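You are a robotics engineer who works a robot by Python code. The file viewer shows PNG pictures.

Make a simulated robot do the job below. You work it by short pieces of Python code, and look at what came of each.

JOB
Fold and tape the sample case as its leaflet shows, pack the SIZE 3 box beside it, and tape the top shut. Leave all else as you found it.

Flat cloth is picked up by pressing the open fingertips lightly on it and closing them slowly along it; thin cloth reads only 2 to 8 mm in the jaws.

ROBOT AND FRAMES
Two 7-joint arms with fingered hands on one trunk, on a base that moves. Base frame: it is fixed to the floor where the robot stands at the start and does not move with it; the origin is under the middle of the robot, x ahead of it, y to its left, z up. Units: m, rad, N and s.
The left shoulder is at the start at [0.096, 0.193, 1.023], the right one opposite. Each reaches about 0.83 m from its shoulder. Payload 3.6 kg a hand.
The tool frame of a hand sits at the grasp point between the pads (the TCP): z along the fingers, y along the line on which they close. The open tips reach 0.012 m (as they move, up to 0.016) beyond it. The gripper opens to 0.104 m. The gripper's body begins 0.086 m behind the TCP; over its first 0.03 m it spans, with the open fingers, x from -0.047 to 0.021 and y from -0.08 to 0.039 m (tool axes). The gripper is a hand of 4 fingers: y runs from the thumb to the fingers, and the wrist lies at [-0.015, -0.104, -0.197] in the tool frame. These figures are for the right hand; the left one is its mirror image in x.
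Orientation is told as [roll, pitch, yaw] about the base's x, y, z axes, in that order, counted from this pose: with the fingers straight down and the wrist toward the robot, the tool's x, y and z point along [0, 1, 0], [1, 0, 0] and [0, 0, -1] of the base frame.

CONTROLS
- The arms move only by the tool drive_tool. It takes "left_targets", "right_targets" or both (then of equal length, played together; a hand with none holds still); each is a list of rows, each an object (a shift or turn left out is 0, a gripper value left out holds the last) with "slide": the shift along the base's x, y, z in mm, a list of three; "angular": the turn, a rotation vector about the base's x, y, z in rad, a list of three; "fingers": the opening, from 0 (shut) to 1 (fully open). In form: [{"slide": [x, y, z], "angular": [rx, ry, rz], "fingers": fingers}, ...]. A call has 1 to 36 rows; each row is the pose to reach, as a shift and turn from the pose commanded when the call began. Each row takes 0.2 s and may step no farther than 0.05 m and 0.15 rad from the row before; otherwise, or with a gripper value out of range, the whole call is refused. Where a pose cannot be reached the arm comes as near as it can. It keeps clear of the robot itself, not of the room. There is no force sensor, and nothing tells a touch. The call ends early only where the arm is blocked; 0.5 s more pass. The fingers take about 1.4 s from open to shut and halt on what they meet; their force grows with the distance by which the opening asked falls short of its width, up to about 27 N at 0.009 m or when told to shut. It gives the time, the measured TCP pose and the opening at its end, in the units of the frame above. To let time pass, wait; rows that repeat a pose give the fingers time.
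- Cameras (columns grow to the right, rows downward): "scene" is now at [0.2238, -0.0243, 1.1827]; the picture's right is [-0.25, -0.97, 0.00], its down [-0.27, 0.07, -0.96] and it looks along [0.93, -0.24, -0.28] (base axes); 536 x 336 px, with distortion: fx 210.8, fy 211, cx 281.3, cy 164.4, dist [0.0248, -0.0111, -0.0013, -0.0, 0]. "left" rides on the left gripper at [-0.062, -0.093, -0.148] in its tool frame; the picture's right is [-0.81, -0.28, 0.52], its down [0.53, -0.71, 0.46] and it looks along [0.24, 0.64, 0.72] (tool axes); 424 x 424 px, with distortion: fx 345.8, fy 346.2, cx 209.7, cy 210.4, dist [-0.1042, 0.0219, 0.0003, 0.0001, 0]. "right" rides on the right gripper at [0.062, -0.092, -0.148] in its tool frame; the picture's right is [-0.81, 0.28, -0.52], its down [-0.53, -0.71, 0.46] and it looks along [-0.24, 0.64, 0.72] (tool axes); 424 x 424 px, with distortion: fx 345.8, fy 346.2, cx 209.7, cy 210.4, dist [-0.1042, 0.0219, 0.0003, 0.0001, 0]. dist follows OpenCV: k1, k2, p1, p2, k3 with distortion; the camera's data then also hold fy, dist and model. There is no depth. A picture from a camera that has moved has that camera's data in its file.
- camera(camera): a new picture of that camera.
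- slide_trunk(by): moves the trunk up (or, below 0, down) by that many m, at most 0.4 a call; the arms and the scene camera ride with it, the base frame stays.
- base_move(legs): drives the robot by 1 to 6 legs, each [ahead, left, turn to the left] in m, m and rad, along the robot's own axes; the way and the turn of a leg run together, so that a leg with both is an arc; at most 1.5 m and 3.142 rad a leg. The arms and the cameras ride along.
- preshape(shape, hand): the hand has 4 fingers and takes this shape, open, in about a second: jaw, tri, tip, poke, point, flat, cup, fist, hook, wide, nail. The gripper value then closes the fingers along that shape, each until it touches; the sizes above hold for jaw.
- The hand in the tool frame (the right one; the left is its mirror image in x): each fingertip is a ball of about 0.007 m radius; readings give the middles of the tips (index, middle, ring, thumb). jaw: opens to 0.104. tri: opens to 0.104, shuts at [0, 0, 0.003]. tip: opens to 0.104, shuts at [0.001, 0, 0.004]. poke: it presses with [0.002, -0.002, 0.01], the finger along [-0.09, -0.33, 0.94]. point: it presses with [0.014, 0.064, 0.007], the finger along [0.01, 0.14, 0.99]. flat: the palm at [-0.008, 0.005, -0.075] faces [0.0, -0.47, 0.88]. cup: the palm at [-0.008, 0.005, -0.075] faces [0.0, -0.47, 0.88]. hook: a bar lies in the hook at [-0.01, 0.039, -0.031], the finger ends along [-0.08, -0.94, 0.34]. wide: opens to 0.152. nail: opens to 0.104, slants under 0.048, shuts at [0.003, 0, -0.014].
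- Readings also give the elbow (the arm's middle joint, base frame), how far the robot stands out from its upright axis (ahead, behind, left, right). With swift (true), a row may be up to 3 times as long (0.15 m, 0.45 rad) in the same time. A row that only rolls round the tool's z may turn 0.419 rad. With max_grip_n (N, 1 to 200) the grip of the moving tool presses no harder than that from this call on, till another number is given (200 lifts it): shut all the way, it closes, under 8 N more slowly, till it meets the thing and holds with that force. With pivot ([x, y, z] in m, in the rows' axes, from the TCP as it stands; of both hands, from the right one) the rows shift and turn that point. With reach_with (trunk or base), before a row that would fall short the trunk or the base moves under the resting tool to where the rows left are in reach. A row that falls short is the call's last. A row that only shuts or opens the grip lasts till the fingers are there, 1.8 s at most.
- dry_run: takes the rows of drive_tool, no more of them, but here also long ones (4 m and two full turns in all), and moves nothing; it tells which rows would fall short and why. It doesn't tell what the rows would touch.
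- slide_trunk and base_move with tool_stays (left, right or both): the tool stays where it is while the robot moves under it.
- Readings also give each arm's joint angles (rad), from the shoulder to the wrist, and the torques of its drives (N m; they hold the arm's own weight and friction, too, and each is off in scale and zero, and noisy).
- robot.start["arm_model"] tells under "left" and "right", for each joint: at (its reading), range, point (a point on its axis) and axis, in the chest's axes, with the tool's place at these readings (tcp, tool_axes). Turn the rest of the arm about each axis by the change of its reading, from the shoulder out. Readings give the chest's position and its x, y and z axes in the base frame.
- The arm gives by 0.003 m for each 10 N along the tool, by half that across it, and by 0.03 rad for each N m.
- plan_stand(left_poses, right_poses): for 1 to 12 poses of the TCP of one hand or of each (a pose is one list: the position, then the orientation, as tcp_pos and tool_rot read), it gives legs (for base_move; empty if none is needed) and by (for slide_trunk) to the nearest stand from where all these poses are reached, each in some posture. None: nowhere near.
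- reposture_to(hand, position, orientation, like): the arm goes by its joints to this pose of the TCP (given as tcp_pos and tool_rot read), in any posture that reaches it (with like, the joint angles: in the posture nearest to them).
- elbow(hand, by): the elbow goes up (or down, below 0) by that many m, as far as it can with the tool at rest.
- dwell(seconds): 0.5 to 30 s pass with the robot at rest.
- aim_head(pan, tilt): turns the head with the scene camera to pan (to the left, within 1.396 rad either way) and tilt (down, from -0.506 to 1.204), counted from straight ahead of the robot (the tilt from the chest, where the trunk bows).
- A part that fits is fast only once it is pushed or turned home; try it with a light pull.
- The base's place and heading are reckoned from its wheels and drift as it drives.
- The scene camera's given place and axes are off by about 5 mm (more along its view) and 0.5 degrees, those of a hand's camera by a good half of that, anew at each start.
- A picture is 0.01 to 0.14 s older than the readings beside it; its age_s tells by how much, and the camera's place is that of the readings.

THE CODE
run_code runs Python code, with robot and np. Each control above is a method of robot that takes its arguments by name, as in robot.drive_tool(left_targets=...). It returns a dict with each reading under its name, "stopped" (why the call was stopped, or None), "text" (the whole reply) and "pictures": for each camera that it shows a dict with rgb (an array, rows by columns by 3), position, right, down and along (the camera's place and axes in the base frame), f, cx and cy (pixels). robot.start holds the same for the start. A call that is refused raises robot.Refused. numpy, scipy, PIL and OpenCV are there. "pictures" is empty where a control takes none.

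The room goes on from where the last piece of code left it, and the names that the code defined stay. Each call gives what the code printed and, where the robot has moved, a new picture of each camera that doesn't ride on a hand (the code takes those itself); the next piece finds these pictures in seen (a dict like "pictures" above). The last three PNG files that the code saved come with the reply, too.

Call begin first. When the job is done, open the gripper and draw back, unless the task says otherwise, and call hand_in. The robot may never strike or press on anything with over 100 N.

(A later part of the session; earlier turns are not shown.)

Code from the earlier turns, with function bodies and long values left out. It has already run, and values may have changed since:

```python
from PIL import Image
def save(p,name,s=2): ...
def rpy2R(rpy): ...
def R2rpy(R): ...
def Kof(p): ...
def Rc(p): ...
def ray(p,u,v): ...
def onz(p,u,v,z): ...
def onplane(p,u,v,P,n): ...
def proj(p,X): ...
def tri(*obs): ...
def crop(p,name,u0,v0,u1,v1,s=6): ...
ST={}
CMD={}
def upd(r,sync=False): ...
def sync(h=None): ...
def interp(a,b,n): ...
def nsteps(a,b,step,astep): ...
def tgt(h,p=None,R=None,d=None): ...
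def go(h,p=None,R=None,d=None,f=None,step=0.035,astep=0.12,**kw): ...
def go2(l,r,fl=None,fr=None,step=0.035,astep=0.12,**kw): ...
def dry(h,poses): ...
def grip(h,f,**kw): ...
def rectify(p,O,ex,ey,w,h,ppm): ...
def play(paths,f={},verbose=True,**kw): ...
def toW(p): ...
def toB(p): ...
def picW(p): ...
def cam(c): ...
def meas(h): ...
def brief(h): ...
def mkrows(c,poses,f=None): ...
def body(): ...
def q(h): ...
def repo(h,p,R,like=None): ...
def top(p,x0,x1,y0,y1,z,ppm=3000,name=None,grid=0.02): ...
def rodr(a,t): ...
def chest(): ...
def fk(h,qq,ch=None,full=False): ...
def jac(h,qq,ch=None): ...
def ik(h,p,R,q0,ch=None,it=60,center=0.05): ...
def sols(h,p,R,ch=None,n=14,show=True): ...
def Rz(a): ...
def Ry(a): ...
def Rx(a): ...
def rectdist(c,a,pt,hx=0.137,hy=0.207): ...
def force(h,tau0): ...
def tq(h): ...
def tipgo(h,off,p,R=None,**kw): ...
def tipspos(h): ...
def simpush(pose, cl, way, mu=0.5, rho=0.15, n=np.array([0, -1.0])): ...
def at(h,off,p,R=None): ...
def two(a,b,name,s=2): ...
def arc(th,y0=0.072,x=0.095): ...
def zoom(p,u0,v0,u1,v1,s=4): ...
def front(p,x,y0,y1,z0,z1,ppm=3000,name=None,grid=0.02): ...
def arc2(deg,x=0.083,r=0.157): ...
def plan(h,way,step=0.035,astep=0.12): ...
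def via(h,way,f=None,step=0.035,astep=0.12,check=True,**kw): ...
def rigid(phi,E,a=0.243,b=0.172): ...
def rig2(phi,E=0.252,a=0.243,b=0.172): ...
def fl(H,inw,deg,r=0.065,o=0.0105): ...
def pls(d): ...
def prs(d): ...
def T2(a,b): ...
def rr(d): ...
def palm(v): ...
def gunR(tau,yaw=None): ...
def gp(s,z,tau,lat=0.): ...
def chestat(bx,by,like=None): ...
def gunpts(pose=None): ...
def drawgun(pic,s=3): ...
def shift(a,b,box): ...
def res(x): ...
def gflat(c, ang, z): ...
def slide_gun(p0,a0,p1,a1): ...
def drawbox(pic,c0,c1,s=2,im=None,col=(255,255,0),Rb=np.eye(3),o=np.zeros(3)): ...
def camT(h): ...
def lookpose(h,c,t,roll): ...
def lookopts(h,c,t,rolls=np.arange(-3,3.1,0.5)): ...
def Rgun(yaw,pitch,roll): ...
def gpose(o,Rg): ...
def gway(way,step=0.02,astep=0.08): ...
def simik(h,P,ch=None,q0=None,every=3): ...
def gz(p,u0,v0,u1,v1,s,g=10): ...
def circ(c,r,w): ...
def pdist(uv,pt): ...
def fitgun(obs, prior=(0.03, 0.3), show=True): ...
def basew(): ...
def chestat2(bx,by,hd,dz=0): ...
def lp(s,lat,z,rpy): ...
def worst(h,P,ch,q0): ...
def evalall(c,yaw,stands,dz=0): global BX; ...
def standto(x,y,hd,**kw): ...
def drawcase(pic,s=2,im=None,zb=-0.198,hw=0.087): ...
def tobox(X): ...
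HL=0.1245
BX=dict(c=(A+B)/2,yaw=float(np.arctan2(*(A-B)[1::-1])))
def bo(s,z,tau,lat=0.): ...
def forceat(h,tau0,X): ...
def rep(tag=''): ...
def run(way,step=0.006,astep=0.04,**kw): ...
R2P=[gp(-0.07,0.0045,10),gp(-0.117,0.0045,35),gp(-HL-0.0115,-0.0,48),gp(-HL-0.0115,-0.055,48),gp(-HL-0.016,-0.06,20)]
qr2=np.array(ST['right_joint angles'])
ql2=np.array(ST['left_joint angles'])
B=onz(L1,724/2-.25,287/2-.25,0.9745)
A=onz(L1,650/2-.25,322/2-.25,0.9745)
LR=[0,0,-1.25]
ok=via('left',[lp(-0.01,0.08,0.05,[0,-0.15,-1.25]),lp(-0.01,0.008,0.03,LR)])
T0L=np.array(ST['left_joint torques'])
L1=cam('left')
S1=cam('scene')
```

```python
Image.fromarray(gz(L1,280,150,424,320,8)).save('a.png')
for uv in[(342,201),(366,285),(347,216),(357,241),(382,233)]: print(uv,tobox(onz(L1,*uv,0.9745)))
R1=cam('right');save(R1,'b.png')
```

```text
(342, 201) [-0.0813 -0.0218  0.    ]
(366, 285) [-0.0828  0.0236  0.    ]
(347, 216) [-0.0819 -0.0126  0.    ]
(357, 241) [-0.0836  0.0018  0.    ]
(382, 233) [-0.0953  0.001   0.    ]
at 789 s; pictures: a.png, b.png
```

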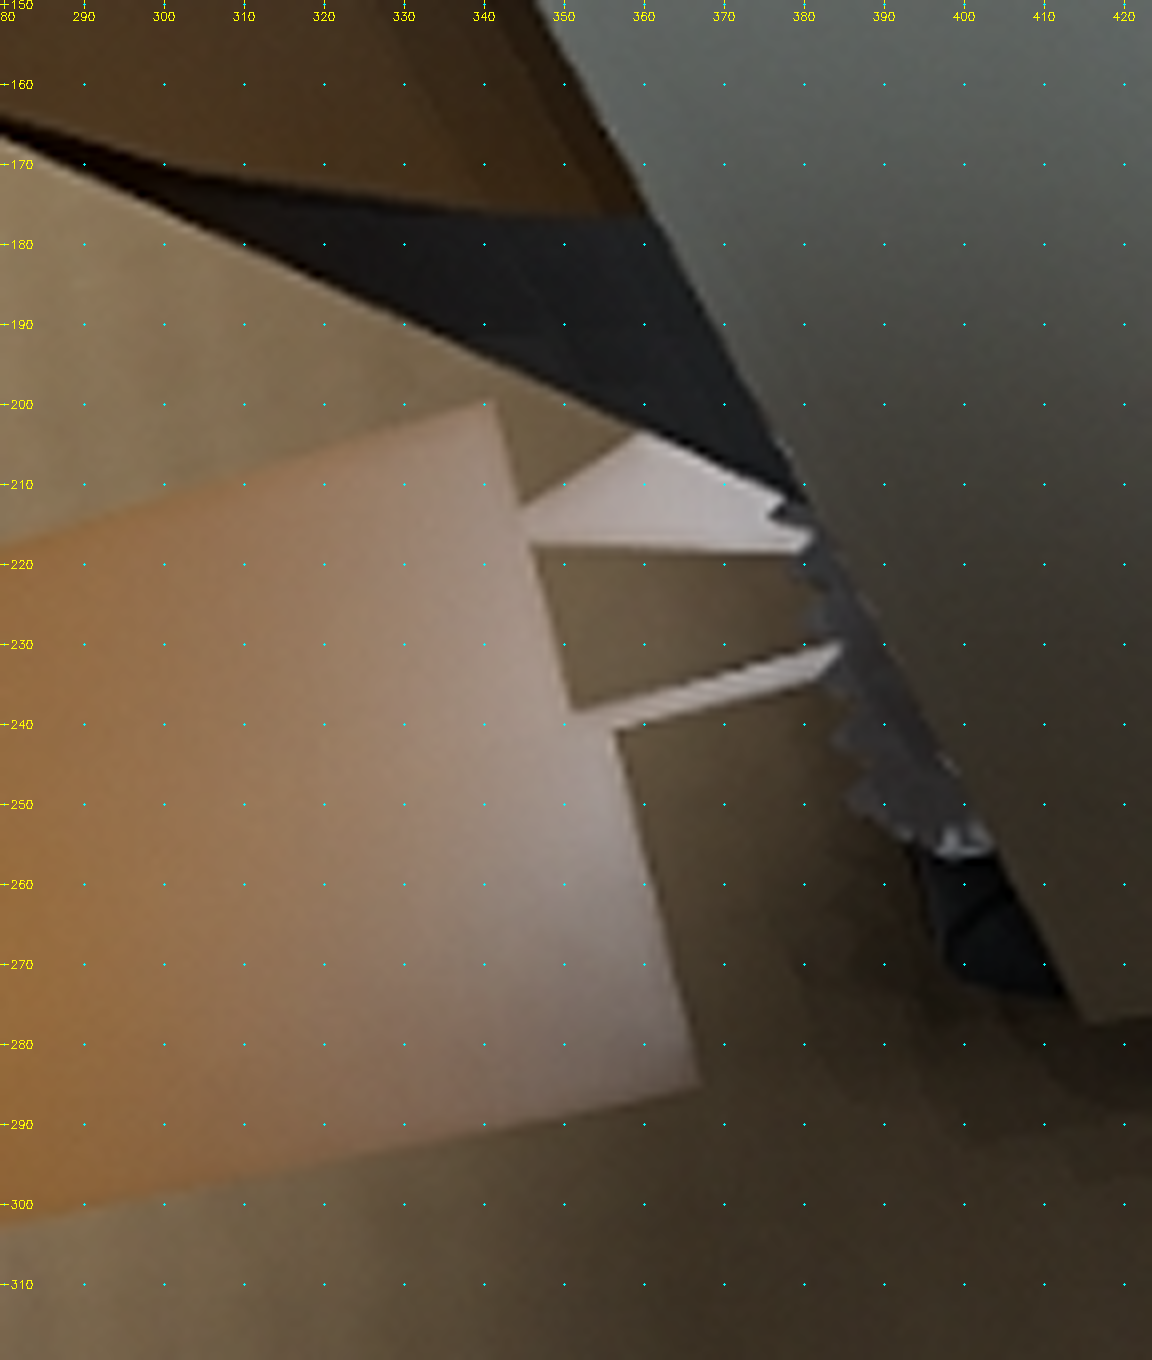

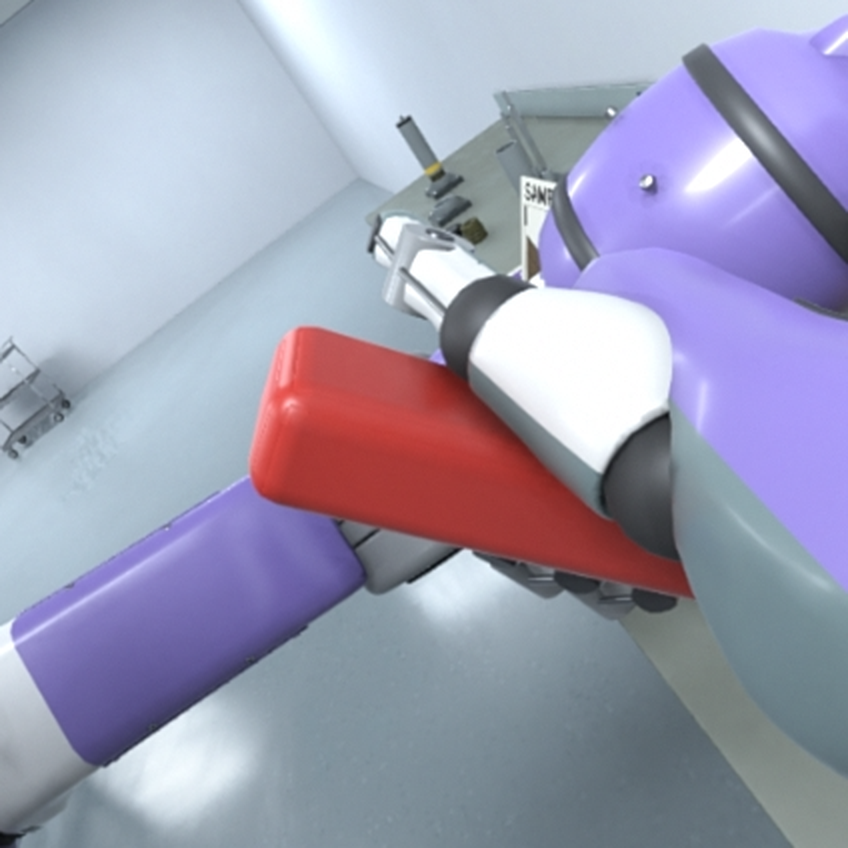

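```python
T0R=np.array(ST['right_joint torques'])
ims=[]
for z in(0.002,-0.002):
    run([(-0.110,z,35,0.003)],step=0.003);rep(z);ims.append(gz(cam('left'),280,150,424,320,5))
Image.fromarray(np.hstack(ims)).save('a.png')
```

```text
0.002 roller [-110.6   -0.3    7. ] FR [-0.4  0.3  1.9] aerr [-0.011 -0.011 -0.001] FL [ 1.6  1.4 13.2] open 0.001 tips [-4.8 33.3 -5.8 28.  -6.4 23.6]
-0.002 roller [-105.8   -1.5    6.2] FR [-0.7  0.5  5.8] aerr [-0.014 -0.03  -0.004] FL [ 2.7  1.  12.7] open 0.001 tips [-4.8 33.3 -5.8 28.  -6.4 23.6]
at 791 s; pictures: scene, a.png
```

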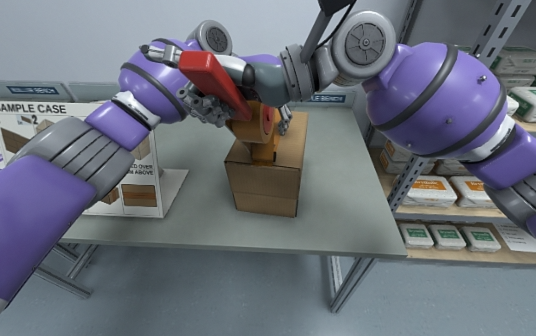

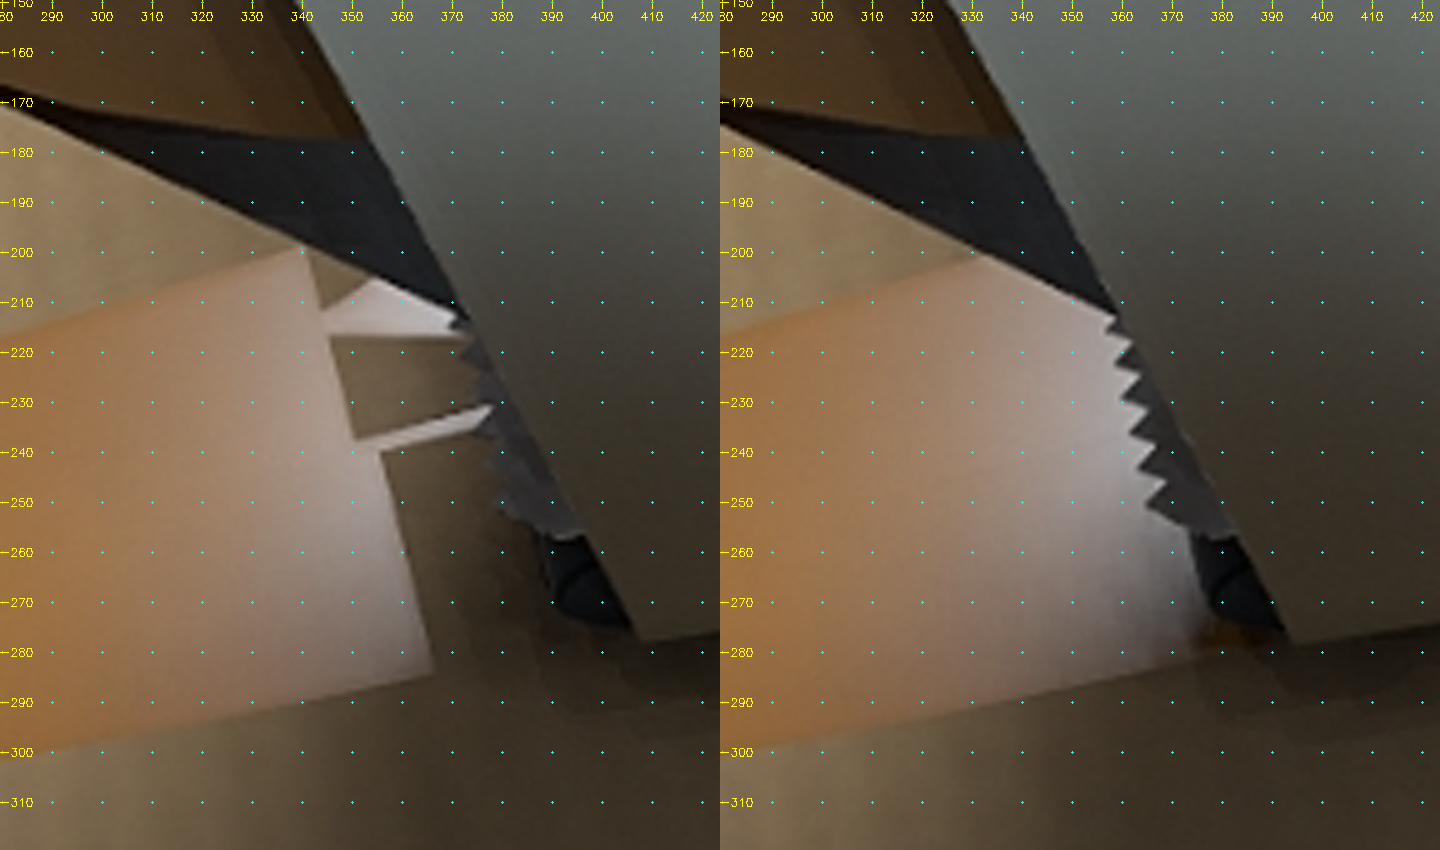

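```python
P=gway([bo(-HL-0.0115,0.0,58),bo(-HL-0.006,-0.05,60)],step=0.01);print(dry('right',P)[:60]);simik('right',P,every=20)
run([(-0.122,-0.002,35,0.003)],step=0.004);rep()
run([(-0.126,0.003,40,0.003),(-0.129,0.003,50,0.003),(-0.135,-0.002,60,0.002)],step=0.004,astep=0.04);rep()
run([(-0.139,-0.010,60,0.002)],step=0.004,astep=0.04);rep();q('right')
L1=cam('left');S1=cam('scene')
Image.fromarray(np.hstack([drawgun(L1,2),zoom(S1,190,60,360,272,4)])).save('a.png')
```

```text
every row is in reach
right fingertips at the last pose, as 
0 [ 1.65  0.46 -0.98  1.95  1.91 -0.89  0.72] 0.0 0.56 el [-0.07 -0.03  1.08] wr [0.01 0.22 1.21]
11 [ 1.5   0.56 -1.21  2.28  1.31 -0.7   0.76] 0.0 0.23 el [-0.1  -0.05  1.04] wr [-0.08  0.22  1.12]
 roller [-118.1    0.     4.8] FR [-0.1 -0.7  6.7] aerr [-0.01  -0.026 -0.002] FL [ 2.3  0.4 11.6] open 0.001 tips [-4.8 33.3 -5.8 28.  -6.  23.2]
 roller [-136.3   -0.9    2.4] FR [-3.8 -3.6  3.2] aerr [-0.005 -0.006 -0.01 ] FL [ 2.2 -0.4 12.1] open 0.0008 tips [-5.2 32.9 -5.8 28.  -5.6 23.7]
 roller [-140.    -0.8   -5.7] FR [-3.1 -3.   2.3] aerr [-0.004 -0.006 -0.007] FL [ 2.   0.6 12.9] open 0.0008 tips [-5.2 32.9 -5.8 28.  -5.6 23.7]
right [1.702, 0.564, -1.271, 2.335, 1.302, -0.667, 0.962] [13.14, 0.09, 8.66, 1.63, -0.64, 1.51, -0.31]
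at 796 s; pictures: scene, a.png
```

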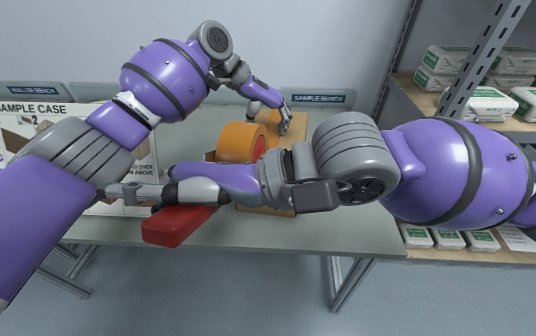

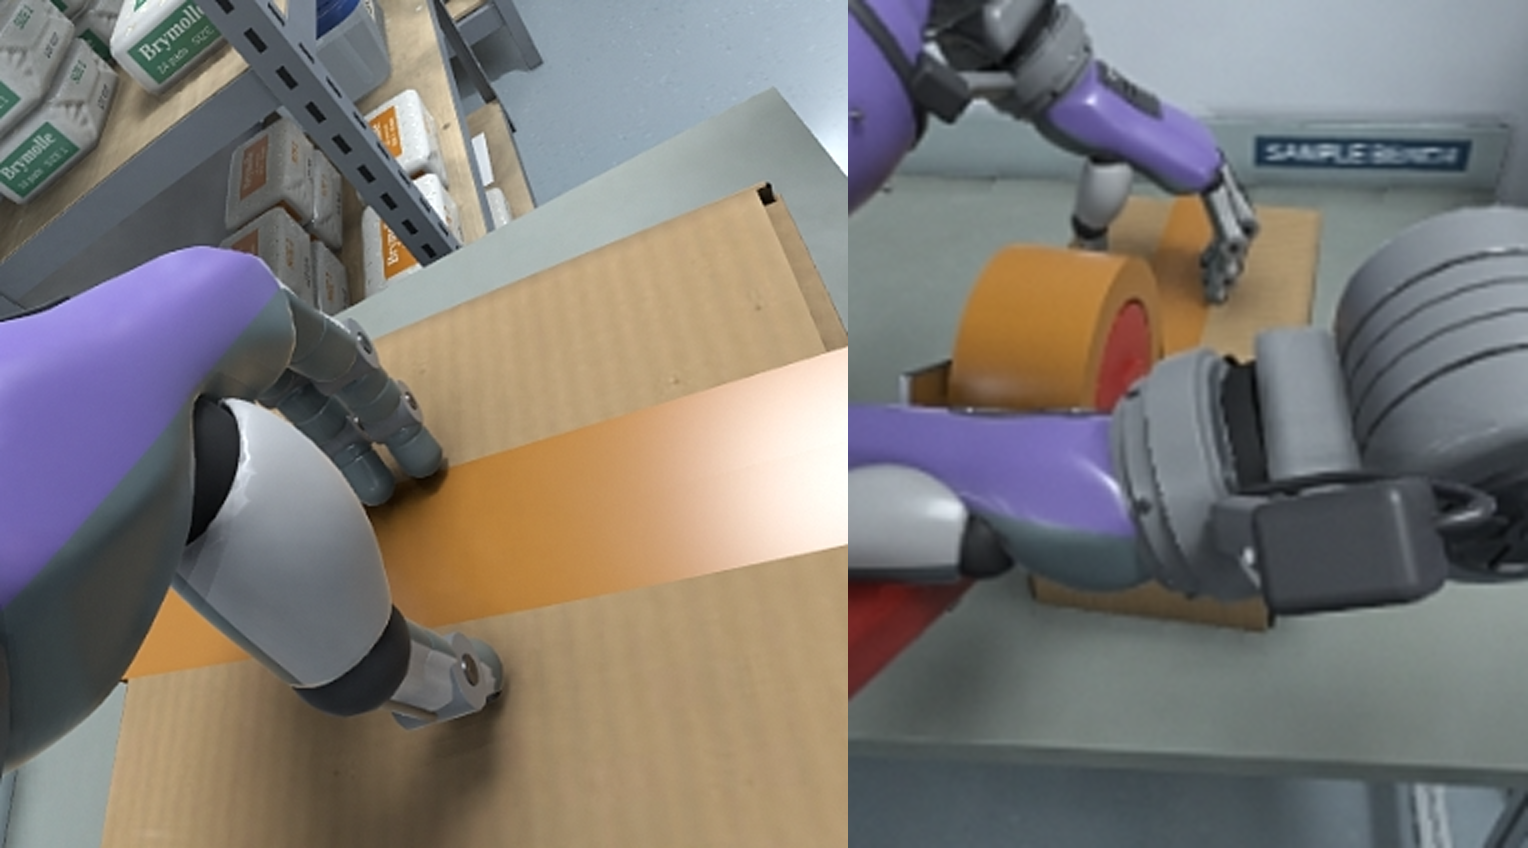

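```python
run([(-0.140,-0.016,60,0.002)],step=0.004);T0R=np.array(ST['right_joint torques']);rep();PR0=cam('right')
for s_ in(-0.136,-0.133,-0.130,-0.127):
    run([(s_,-0.015,60,0.002)],step=0.003);rep(s_)
    if forceat('right',T0R,gunpts()[0])@Rz(BX['yaw'])[:,0]<-5: break
two(PR0,cam('right'),'a.png')
```

```text
roller [-141.1    1.6  -13.4] FR [0. 0. 0.] aerr [-0.004 -0.006 -0.007] FL [ 1.3  1.  12.9] open 0.0008 tips [-5.2 32.9 -5.8 28.  -5.6 23.7]
-0.136 roller [-137.8   -0.   -12.6] FR [ 1.   1.  -1.1] aerr [-0.004 -0.006 -0.007] FL [ 0.6  1.6 13.1] open 0.0008 tips [-5.2 32.9 -5.8 28.  -5.6 23.7]
-0.133 roller [-134.6   -0.2  -14.4] FR [-1.8  0.3  0.5] aerr [-0.003 -0.003 -0.007] FL [ 1.9  0.2 12.8] open 0.0008 tips [-5.2 32.9 -5.8 28.  -5.6 23.7]
-0.13 roller [-131.9   -1.   -14.6] FR [-3.6  0.   0.7] aerr [-0.004  0.001 -0.011] FL [ 2.2  0.3 12.7] open 0.0008 tips [-5.6 32.1 -5.  28.5 -5.6 23.7]
-0.127 roller [-130.    -1.7  -16.4] FR [-4.1 -0.2  1.1] aerr [-0.006  0.005 -0.012] FL [ 2.5 -0.1 12.1] open 0.0008 tips [-5.6 32.1 -6.  28.7 -6.1 25.1]
at 801 s; pictures: scene, a.png
```

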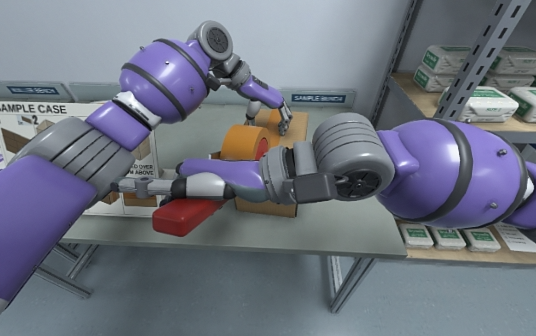

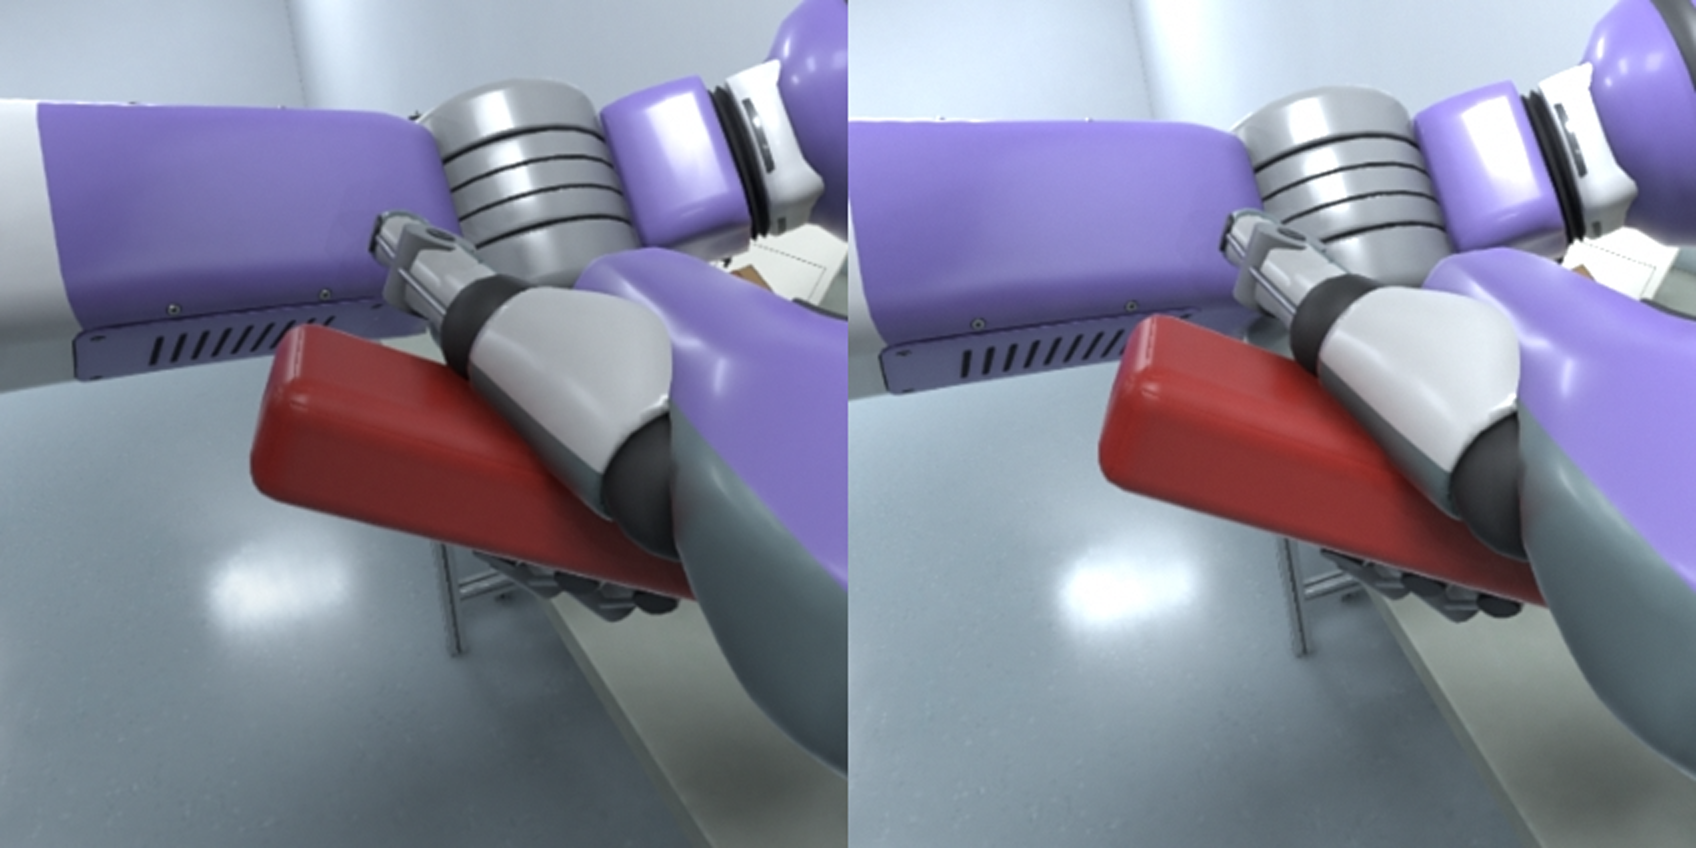

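```python
run([(-0.130,-0.010,72,0.002)],step=0.003,astep=0.04);rep();print(dry('right',gway([bo(-0.128,-0.05,72)]))[:50])
# new torque reference: back off the wall a little
run([(-0.138,-0.010,72,0.002)],step=0.004);rep('off');T0R=np.array(ST['right_joint torques']);PR0=cam('right')
for s_ in(-0.133,-0.130,-0.128):
    run([(s_,-0.010,72,0.002)],step=0.003);rep(s_)
    if forceat('right',T0R,gunpts()[0])@Rz(BX['yaw'])[:,0]<-5: break
two(PR0,cam('right'),'a.png');q('right')
```

```text
roller [-130.8   -0.7   -8.4] FR [-1.   1.9 -2.3] aerr [-0.001  0.002 -0.007] FL [ 2.6 -0.1 12.6] open 0.0008 tips [-5.6 32.1 -6.  28.7 -6.1 25.1]
every row is in reach
right fingertips at the last
off roller [-136.9   -1.3   -7.8] FR [ 0.8  1.6 -0.8] aerr [-0.002 -0.008 -0.004] FL [ 2.6 -0.3 12.1] open 0.0008 tips [-5.6 31.8 -5.9 28.7 -6.  24.3]
-0.133 roller [-134.3    0.6   -7.8] FR [-0.5  0.7 -0.9] aerr [-0.001 -0.008 -0.004] FL [ 1.7  0.3 12.9] open 0.0008 tips [-5.6 31.8 -5.9 28.7 -6.  24.3]
-0.13 roller [-131.9    1.    -7.3] FR [-4.3 -0.2  0.1] aerr [-0.002 -0.003 -0.005] FL [ 2.6  0.1 12.9] open 0.0008 tips [-5.3 32.4 -5.9 28.7 -6.4 23.8]
-0.128 roller [-131.5    0.1   -8.8] FR [-5.1 -0.1  0.1] aerr [-0.002 -0.001 -0.007] FL [ 3.2 -0.2 11.9] open 0.0008 tips [-5.3 32.4 -5.9 28.7 -5.9 24.9]
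right [1.606, 0.557, -1.344, 2.4, 0.977, -0.705, 0.951] [12.93, 1.74, 8.86, 0.34, -1.83, 0.97, -0.72]
at 805 s; pictures: scene, a.png
```

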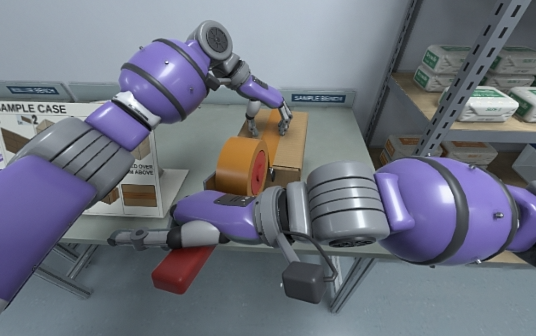

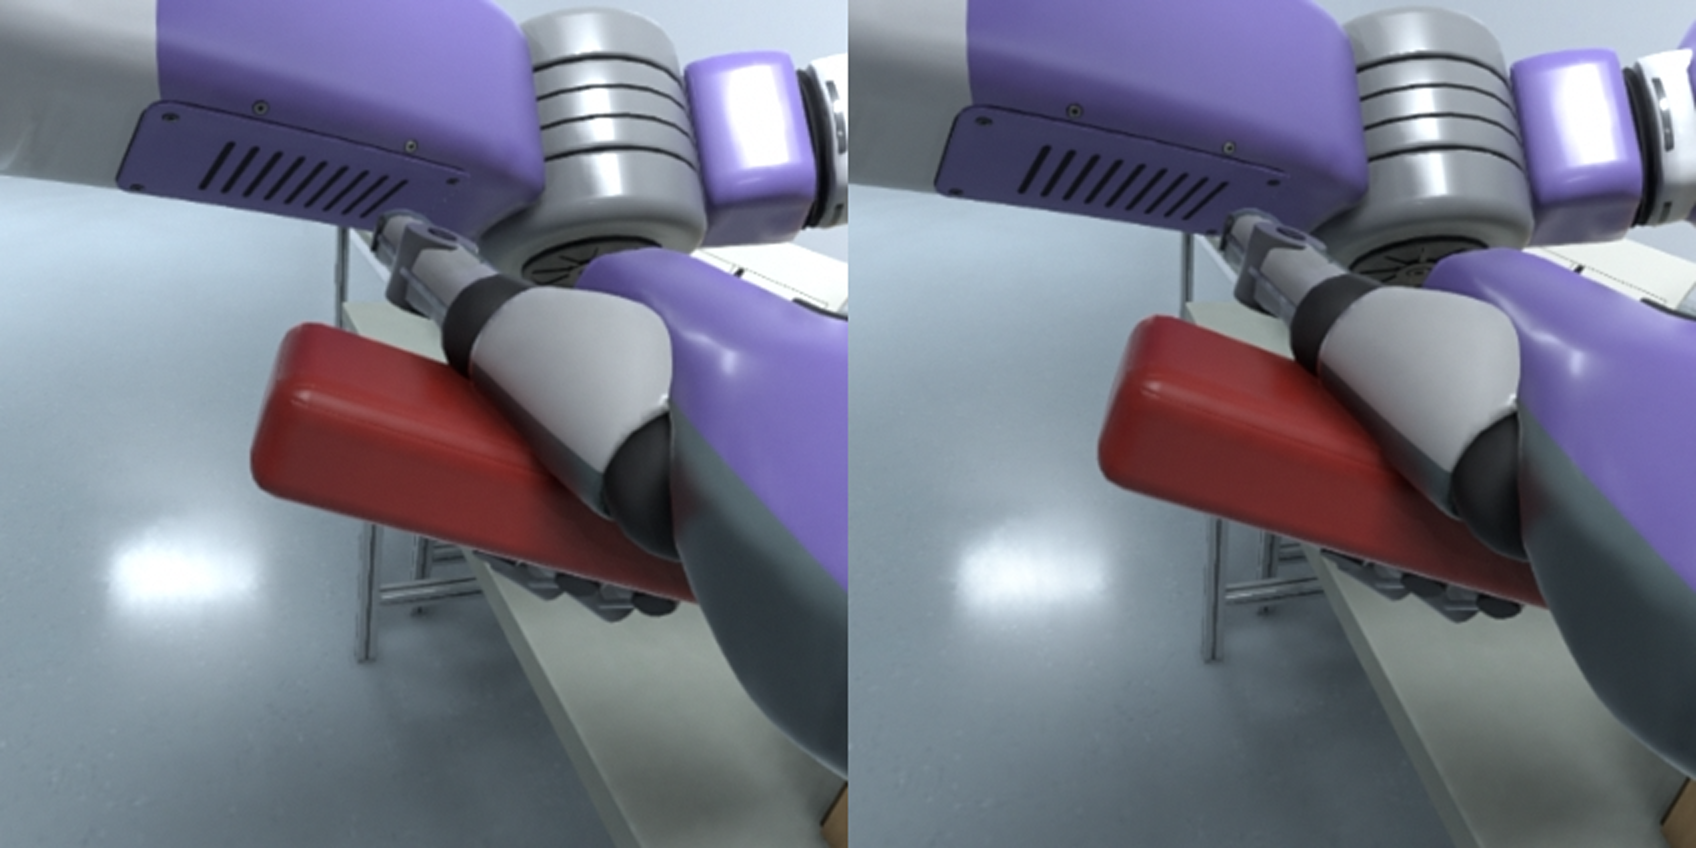

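```python
for z in(-0.022,-0.035,-0.048):
    run([(-0.128,z,72,0.002)],step=0.004);rep(z)
run([(-0.133,-0.052,60,0.002),(-0.135,-0.055,45,0.002)],step=0.003,astep=0.04);rep()
S1=cam('scene');Image.fromarray(zoom(S1,190,80,340,240,6)).save('a.png')
```

```text
-0.022 roller [-130.5   -1.8  -21. ] FR [-5.5 -0.9  0.6] aerr [-0.002 -0.001 -0.01 ] FL [ 3.  -0.1 11.9] open 0.0008 tips [-5.3 32.4 -5.9 28.7 -5.9 24.9]
-0.035 roller [-131.2   -1.1  -33.2] FR [-3.9  0.4 -0.8] aerr [-0.002 -0.001 -0.011] FL [ 2.7  0.2 12.7] open 0.0008 tips [-5.3 32.4 -5.9 28.7 -5.9 24.9]
-0.048 roller [-130.1   -1.1  -46.6] FR [-2.7  1.7 -1.9] aerr [-0.002 -0.001 -0.012] FL [ 3.2 -0.  11.5] open 0.0008 tips [-5.3 32.4 -5.9 28.7 -5.9 24.9]
 roller [-135.3    0.7  -52.6] FR [ 2.5  1.3 -3.9] aerr [ 0.002 -0.006 -0.005] FL [ 0.8  0.4 12.7] open 0.0008 tips [-5.4 32.4 -5.9 28.7 -6.1 23.2]
at 812 s; pictures: scene, a.png
```

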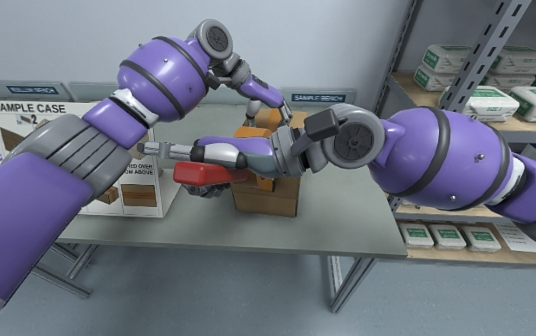

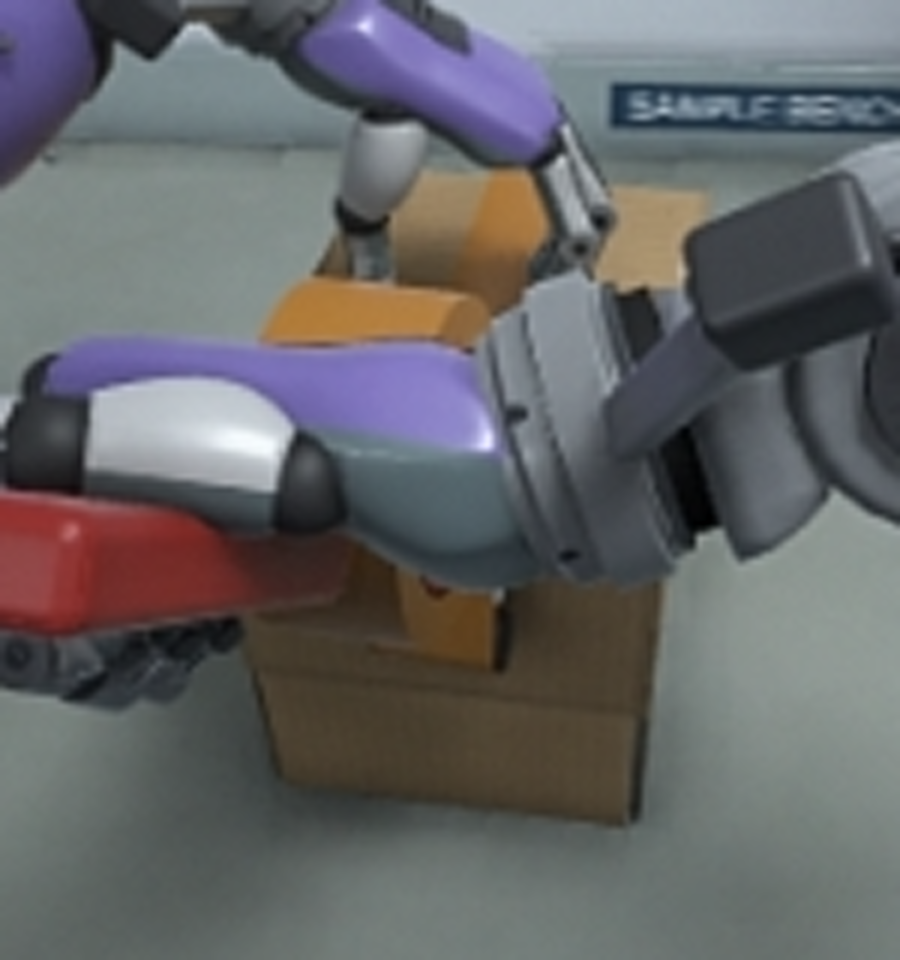

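```python
def boff(t): t=np.radians(t);return -0.0112*np.sin(t)+0.0245*np.cos(t)
ims=[]
for t,pre in((38,0.0),(31,0.003),(27,0.007)):
    run([(-HL-boff(t)+pre,-0.057,t,0.002)],step=0.003,astep=0.04);rep(t);ims.append(zoom(cam('scene'),210,110,320,230,5))
Image.fromarray(np.hstack(ims)).save('a.png');save(cam('left'),'b.png')
```

```text
38 roller [-137.1   -0.7  -54.3] FR [ 2.9  3.2 -6.9] aerr [-0.007 -0.009 -0.001] FL [-0.4  0.7 12.7] open 0.0008 tips [-5.4 32.4 -5.9 28.7 -6.1 23.2]
31 roller [-137.9   -0.7  -56.6] FR [ 1.4  3.  -6.5] aerr [-0.006  0.    -0.007] FL [ 0.2  1.1 12.8] open 0.0008 tips [-5.4 32.4 -5.9 28.7 -6.7 23.8]
27 roller [-137.7   -0.7  -53.3] FR [-2.3  3.9 -3.4] aerr [-0.008 -0.002 -0.006] FL [ 2.   0.1 11.2] open 0.0008 tips [-5.8 32.8 -5.9 28.7 -5.5 25. ]
at 815 s; pictures: scene, a.png, b.png
```

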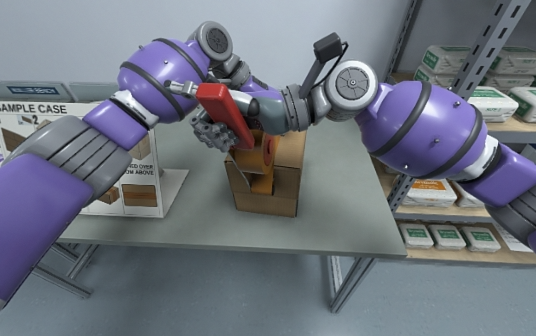

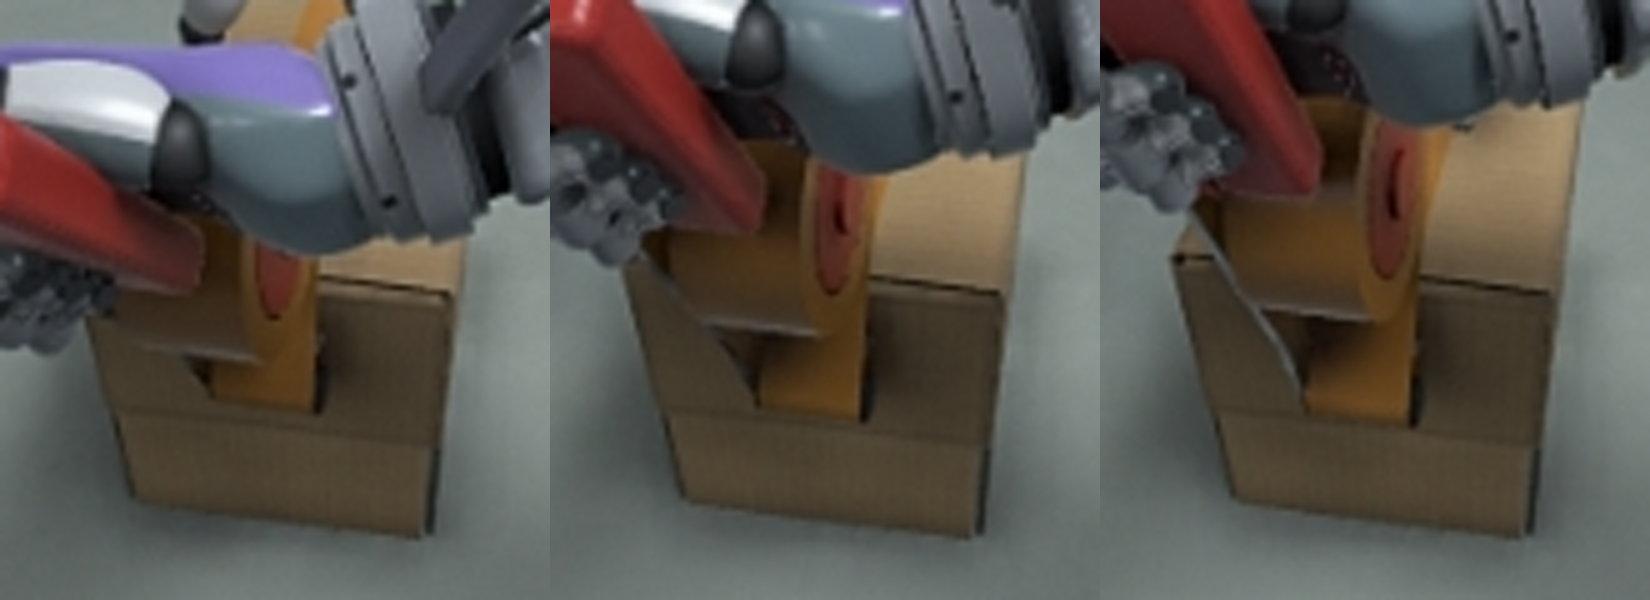

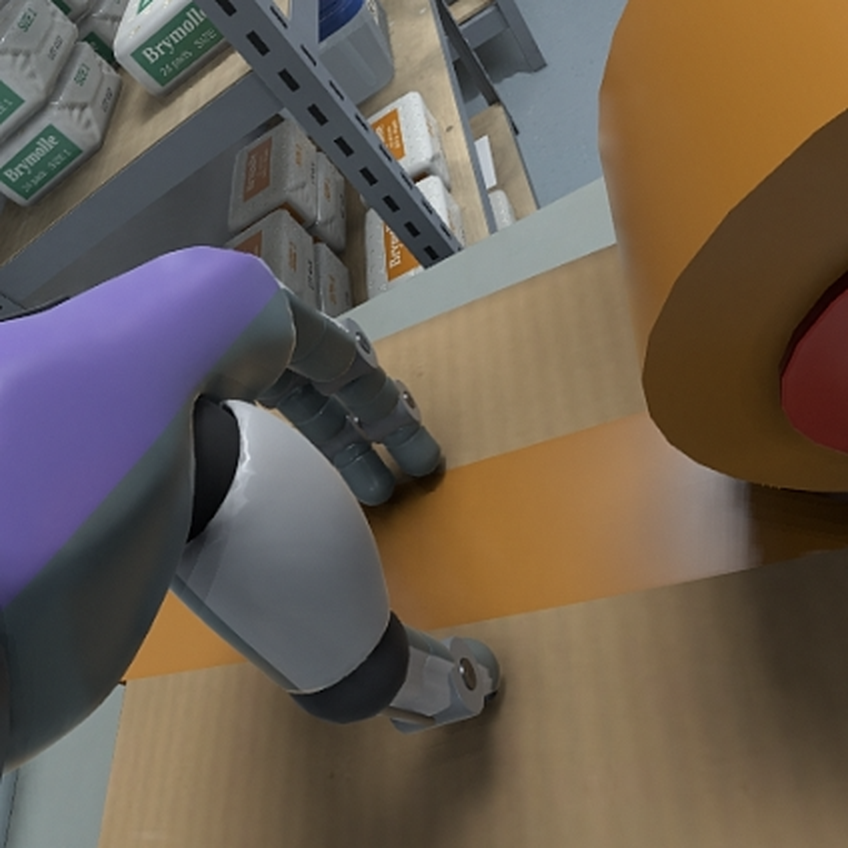

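```python
run([(-0.162,-0.057,30,0.002)],step=0.004,astep=0.04);rep()
S1=cam('scene');Image.fromarray(zoom(S1,210,110,320,230,8)).save('a.png');save(cam('left'),'b.png')
```

```text
roller [-161.8   -0.5  -55.3] FR [ 3.3  3.5 -8. ] aerr [-0.003 -0.006 -0.006] FL [ 0.7  0.2 12.4] open 0.0008 tips [-5.7 32.1 -5.9 28.7 -6.2 23.1]
at 817 s; pictures: scene, a.png, b.png
```

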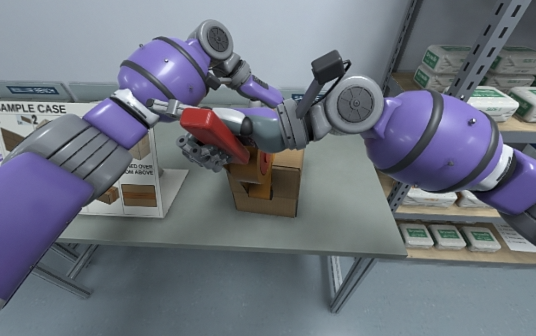

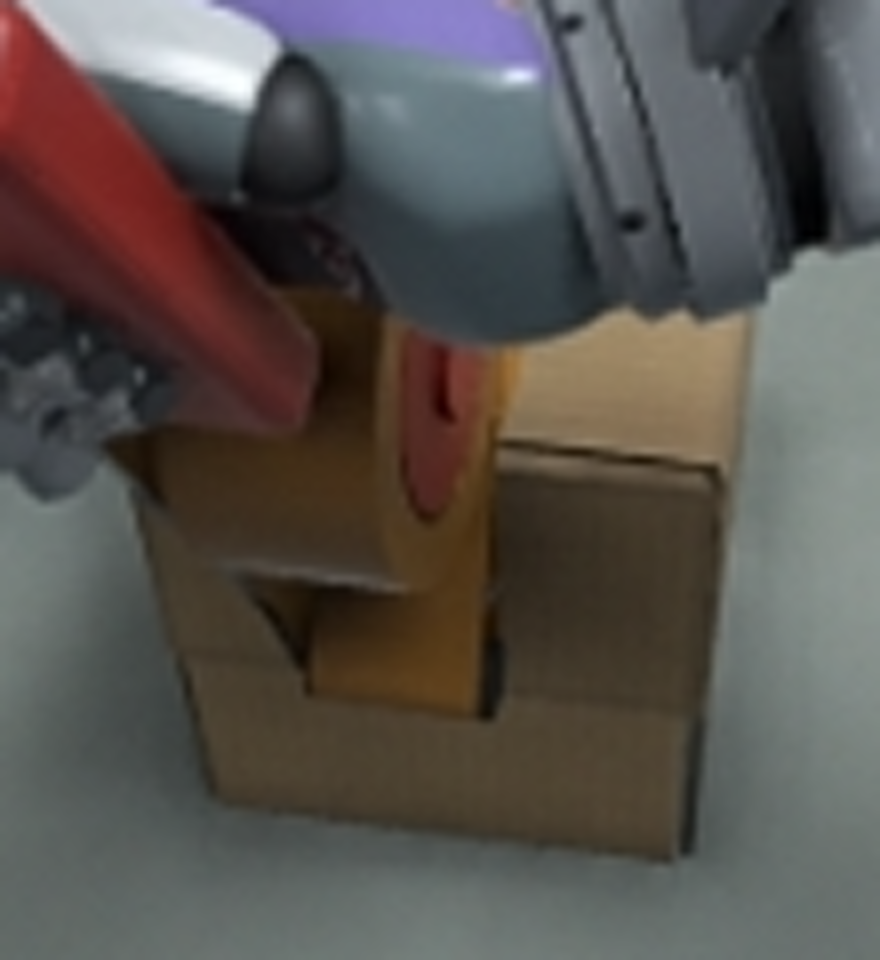

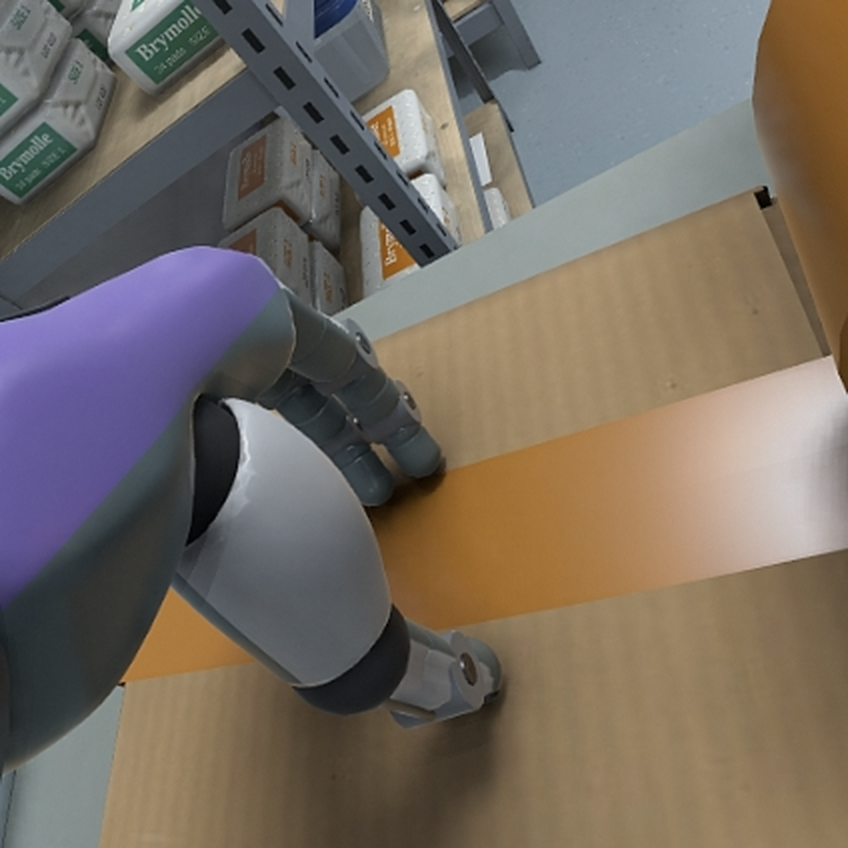

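```python
go('left',d=[0,0,0.035],step=0.008,verbose=False)
tg=lp(-0.14,0,-0.04,[0,0,0])[0];print(tg)
lookopts('left',[0.0,0.66,1.0],tg+[0.08,0,-0.02],rolls=np.arange(-1,1.6,0.5));q('left')
```

```text
[0.0724 0.3503 0.9345]
-1.0 [0.049 0.491 0.939] [-1.58  0.01 -0.27] [ 0.65  0.57  0.1   1.42  2.1  -1.37  0.1 ] 0.64 wrist [0.   0.71 0.92]
-0.5 [0.058 0.5   0.927] [-1.22 -0.33 -0.45] [ 0.81  0.64 -0.03  1.28  2.11 -1.47 -0.39] 0.54 wrist [0.04 0.72 0.94]
0.0 [0.073 0.508 0.922] [-0.75 -0.57 -0.78] [ 0.94  0.71 -0.16  1.25  2.11 -1.49 -0.83] 0.52 wrist [0.06 0.72 0.98]
0.5 [0.089 0.515 0.925] [-0.17 -0.62 -1.24] [ 1.01  0.8  -0.27  1.32  2.08 -1.44 -1.22] 0.57 wrist [0.07 0.72 1.02]
1.0 [0.102 0.518 0.936] [ 0.37 -0.46 -1.64] [ 1.    0.88 -0.3   1.49  2.02 -1.34 -1.56] 0.67 wrist [0.06 0.7  1.06]
1.5 [0.109 0.518 0.952] [ 0.77 -0.16 -1.89] [ 0.94  0.98 -0.3   1.7   1.94 -1.18 -1.9 ] 0.82 wrist [0.03 0.68 1.08]
left [1.82, 0.353, -0.913, 1.042, 1.536, -1.48, -0.787] [21.98, 1.24, 4.88, 1.94, 0.55, 0.56, -0.16]
at 819 s; pictures: scene
```

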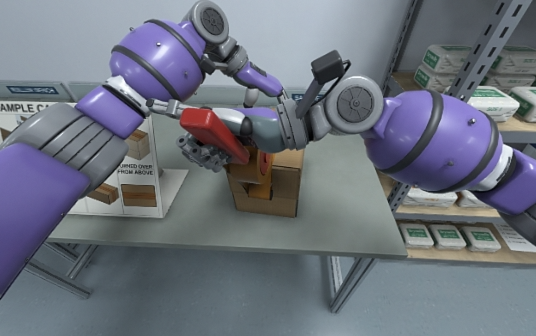

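```python
p,R_=lookpose('left',[0.0,0.66,1.0],tg+[0.08,0,-0.02],0.5)
via('left',[(np.array([0.18,0.46,1.03]),CMD['left'][1]),(p+[0.01,0,0.08],R_),(p,R_)],f=1.0)
L1=cam('left');save(L1,'a.png',3)
```

```text
left: p=[0.0885 0.5167 0.9273] rpy=[-0.166 -0.62  -1.24 ] open=0.0971 err=[-0.2  1.8  2. ] aerr=[-0.002 -0.002 -0.004]
at 822 s; pictures: scene, a.png
```

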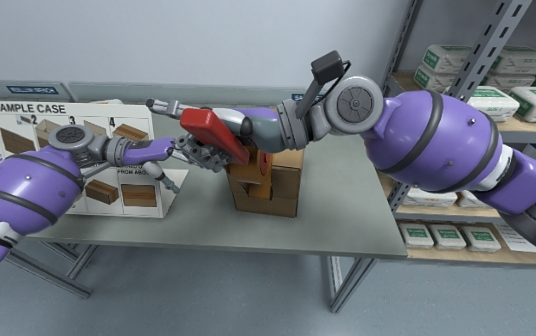

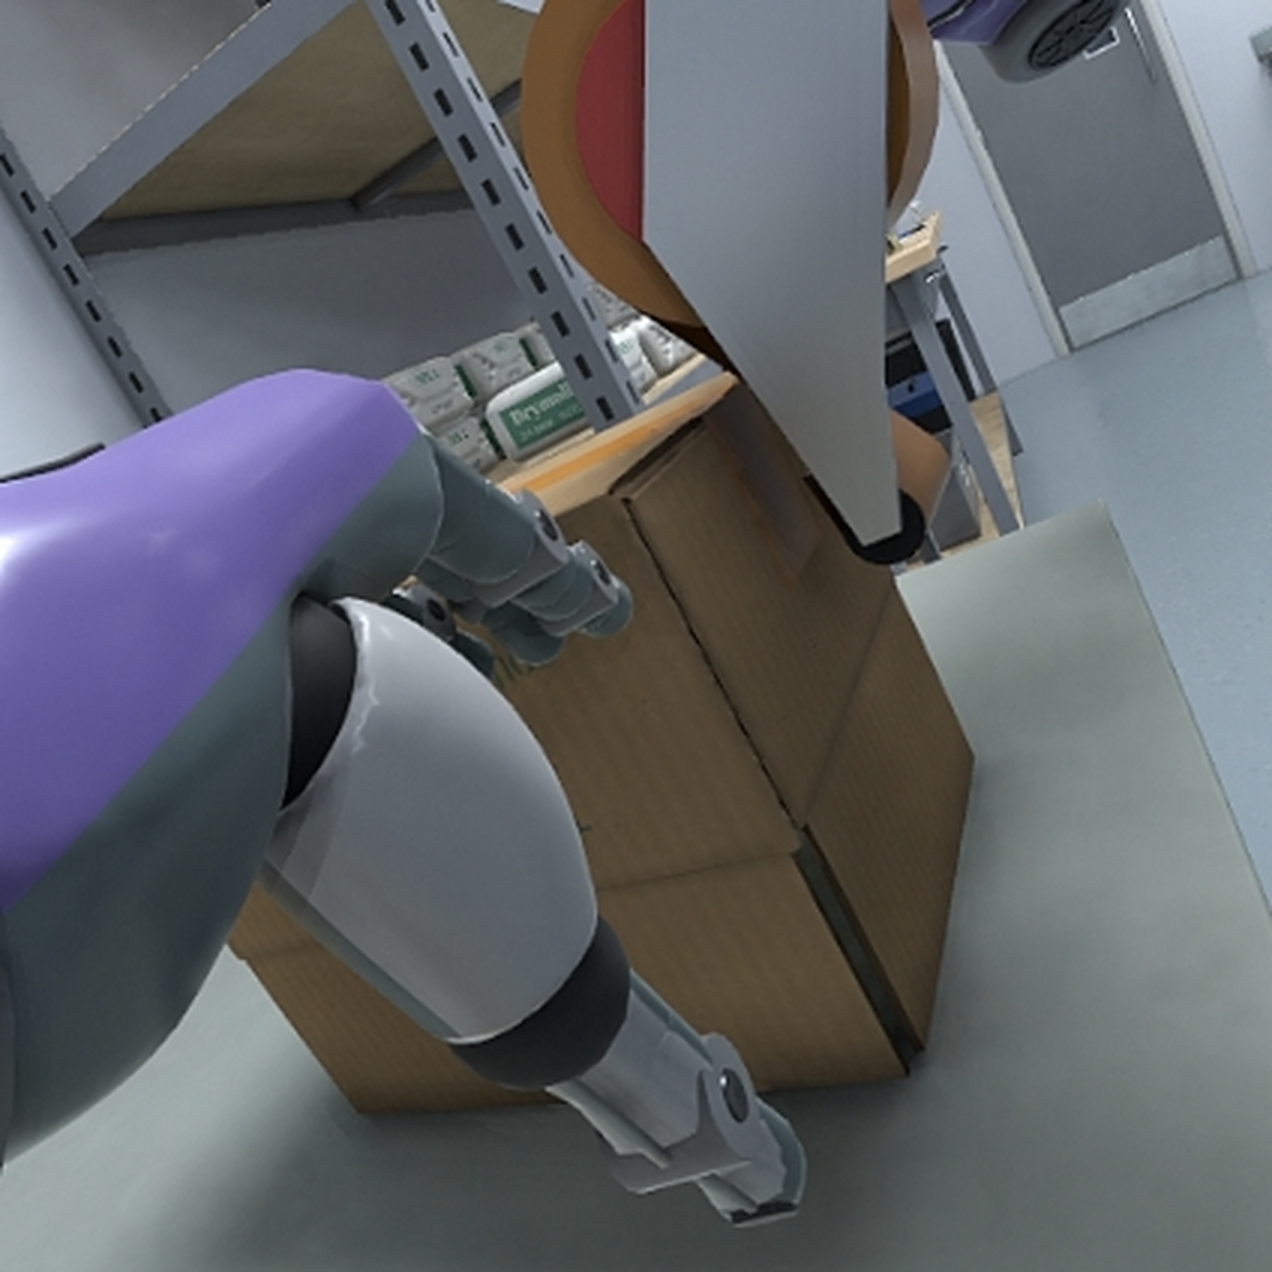

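```python
a=np.clip(gz(L1,200,110,330,230,7).astype(float)*1.7,0,255).astype(np.uint8)
run([(-0.18,-0.05,30,-0.02),(-0.18,-0.04,25,-0.07)],step=0.008,astep=0.04);rep()
L1=cam('left');b=np.clip(gz(L1,200,110,330,230,7).astype(float)*1.7,0,255).astype(np.uint8)
Image.fromarray(np.hstack([a,b])).save('a.png');Image.fromarray(zoom(cam('scene'),200,90,340,240,6)).save('b.png')
```

```text
roller [-178.5  -71.   -38.7] FR [ 2.9  3.5 -7.5] aerr [-0.007 -0.009  0.   ] FL [  7.6 -10.7  -2.5] open 0.0008 tips [-5.7 32.1 -5.9 28.7 -6.2 23.1]
at 830 s; pictures: scene, a.png, b.png
```

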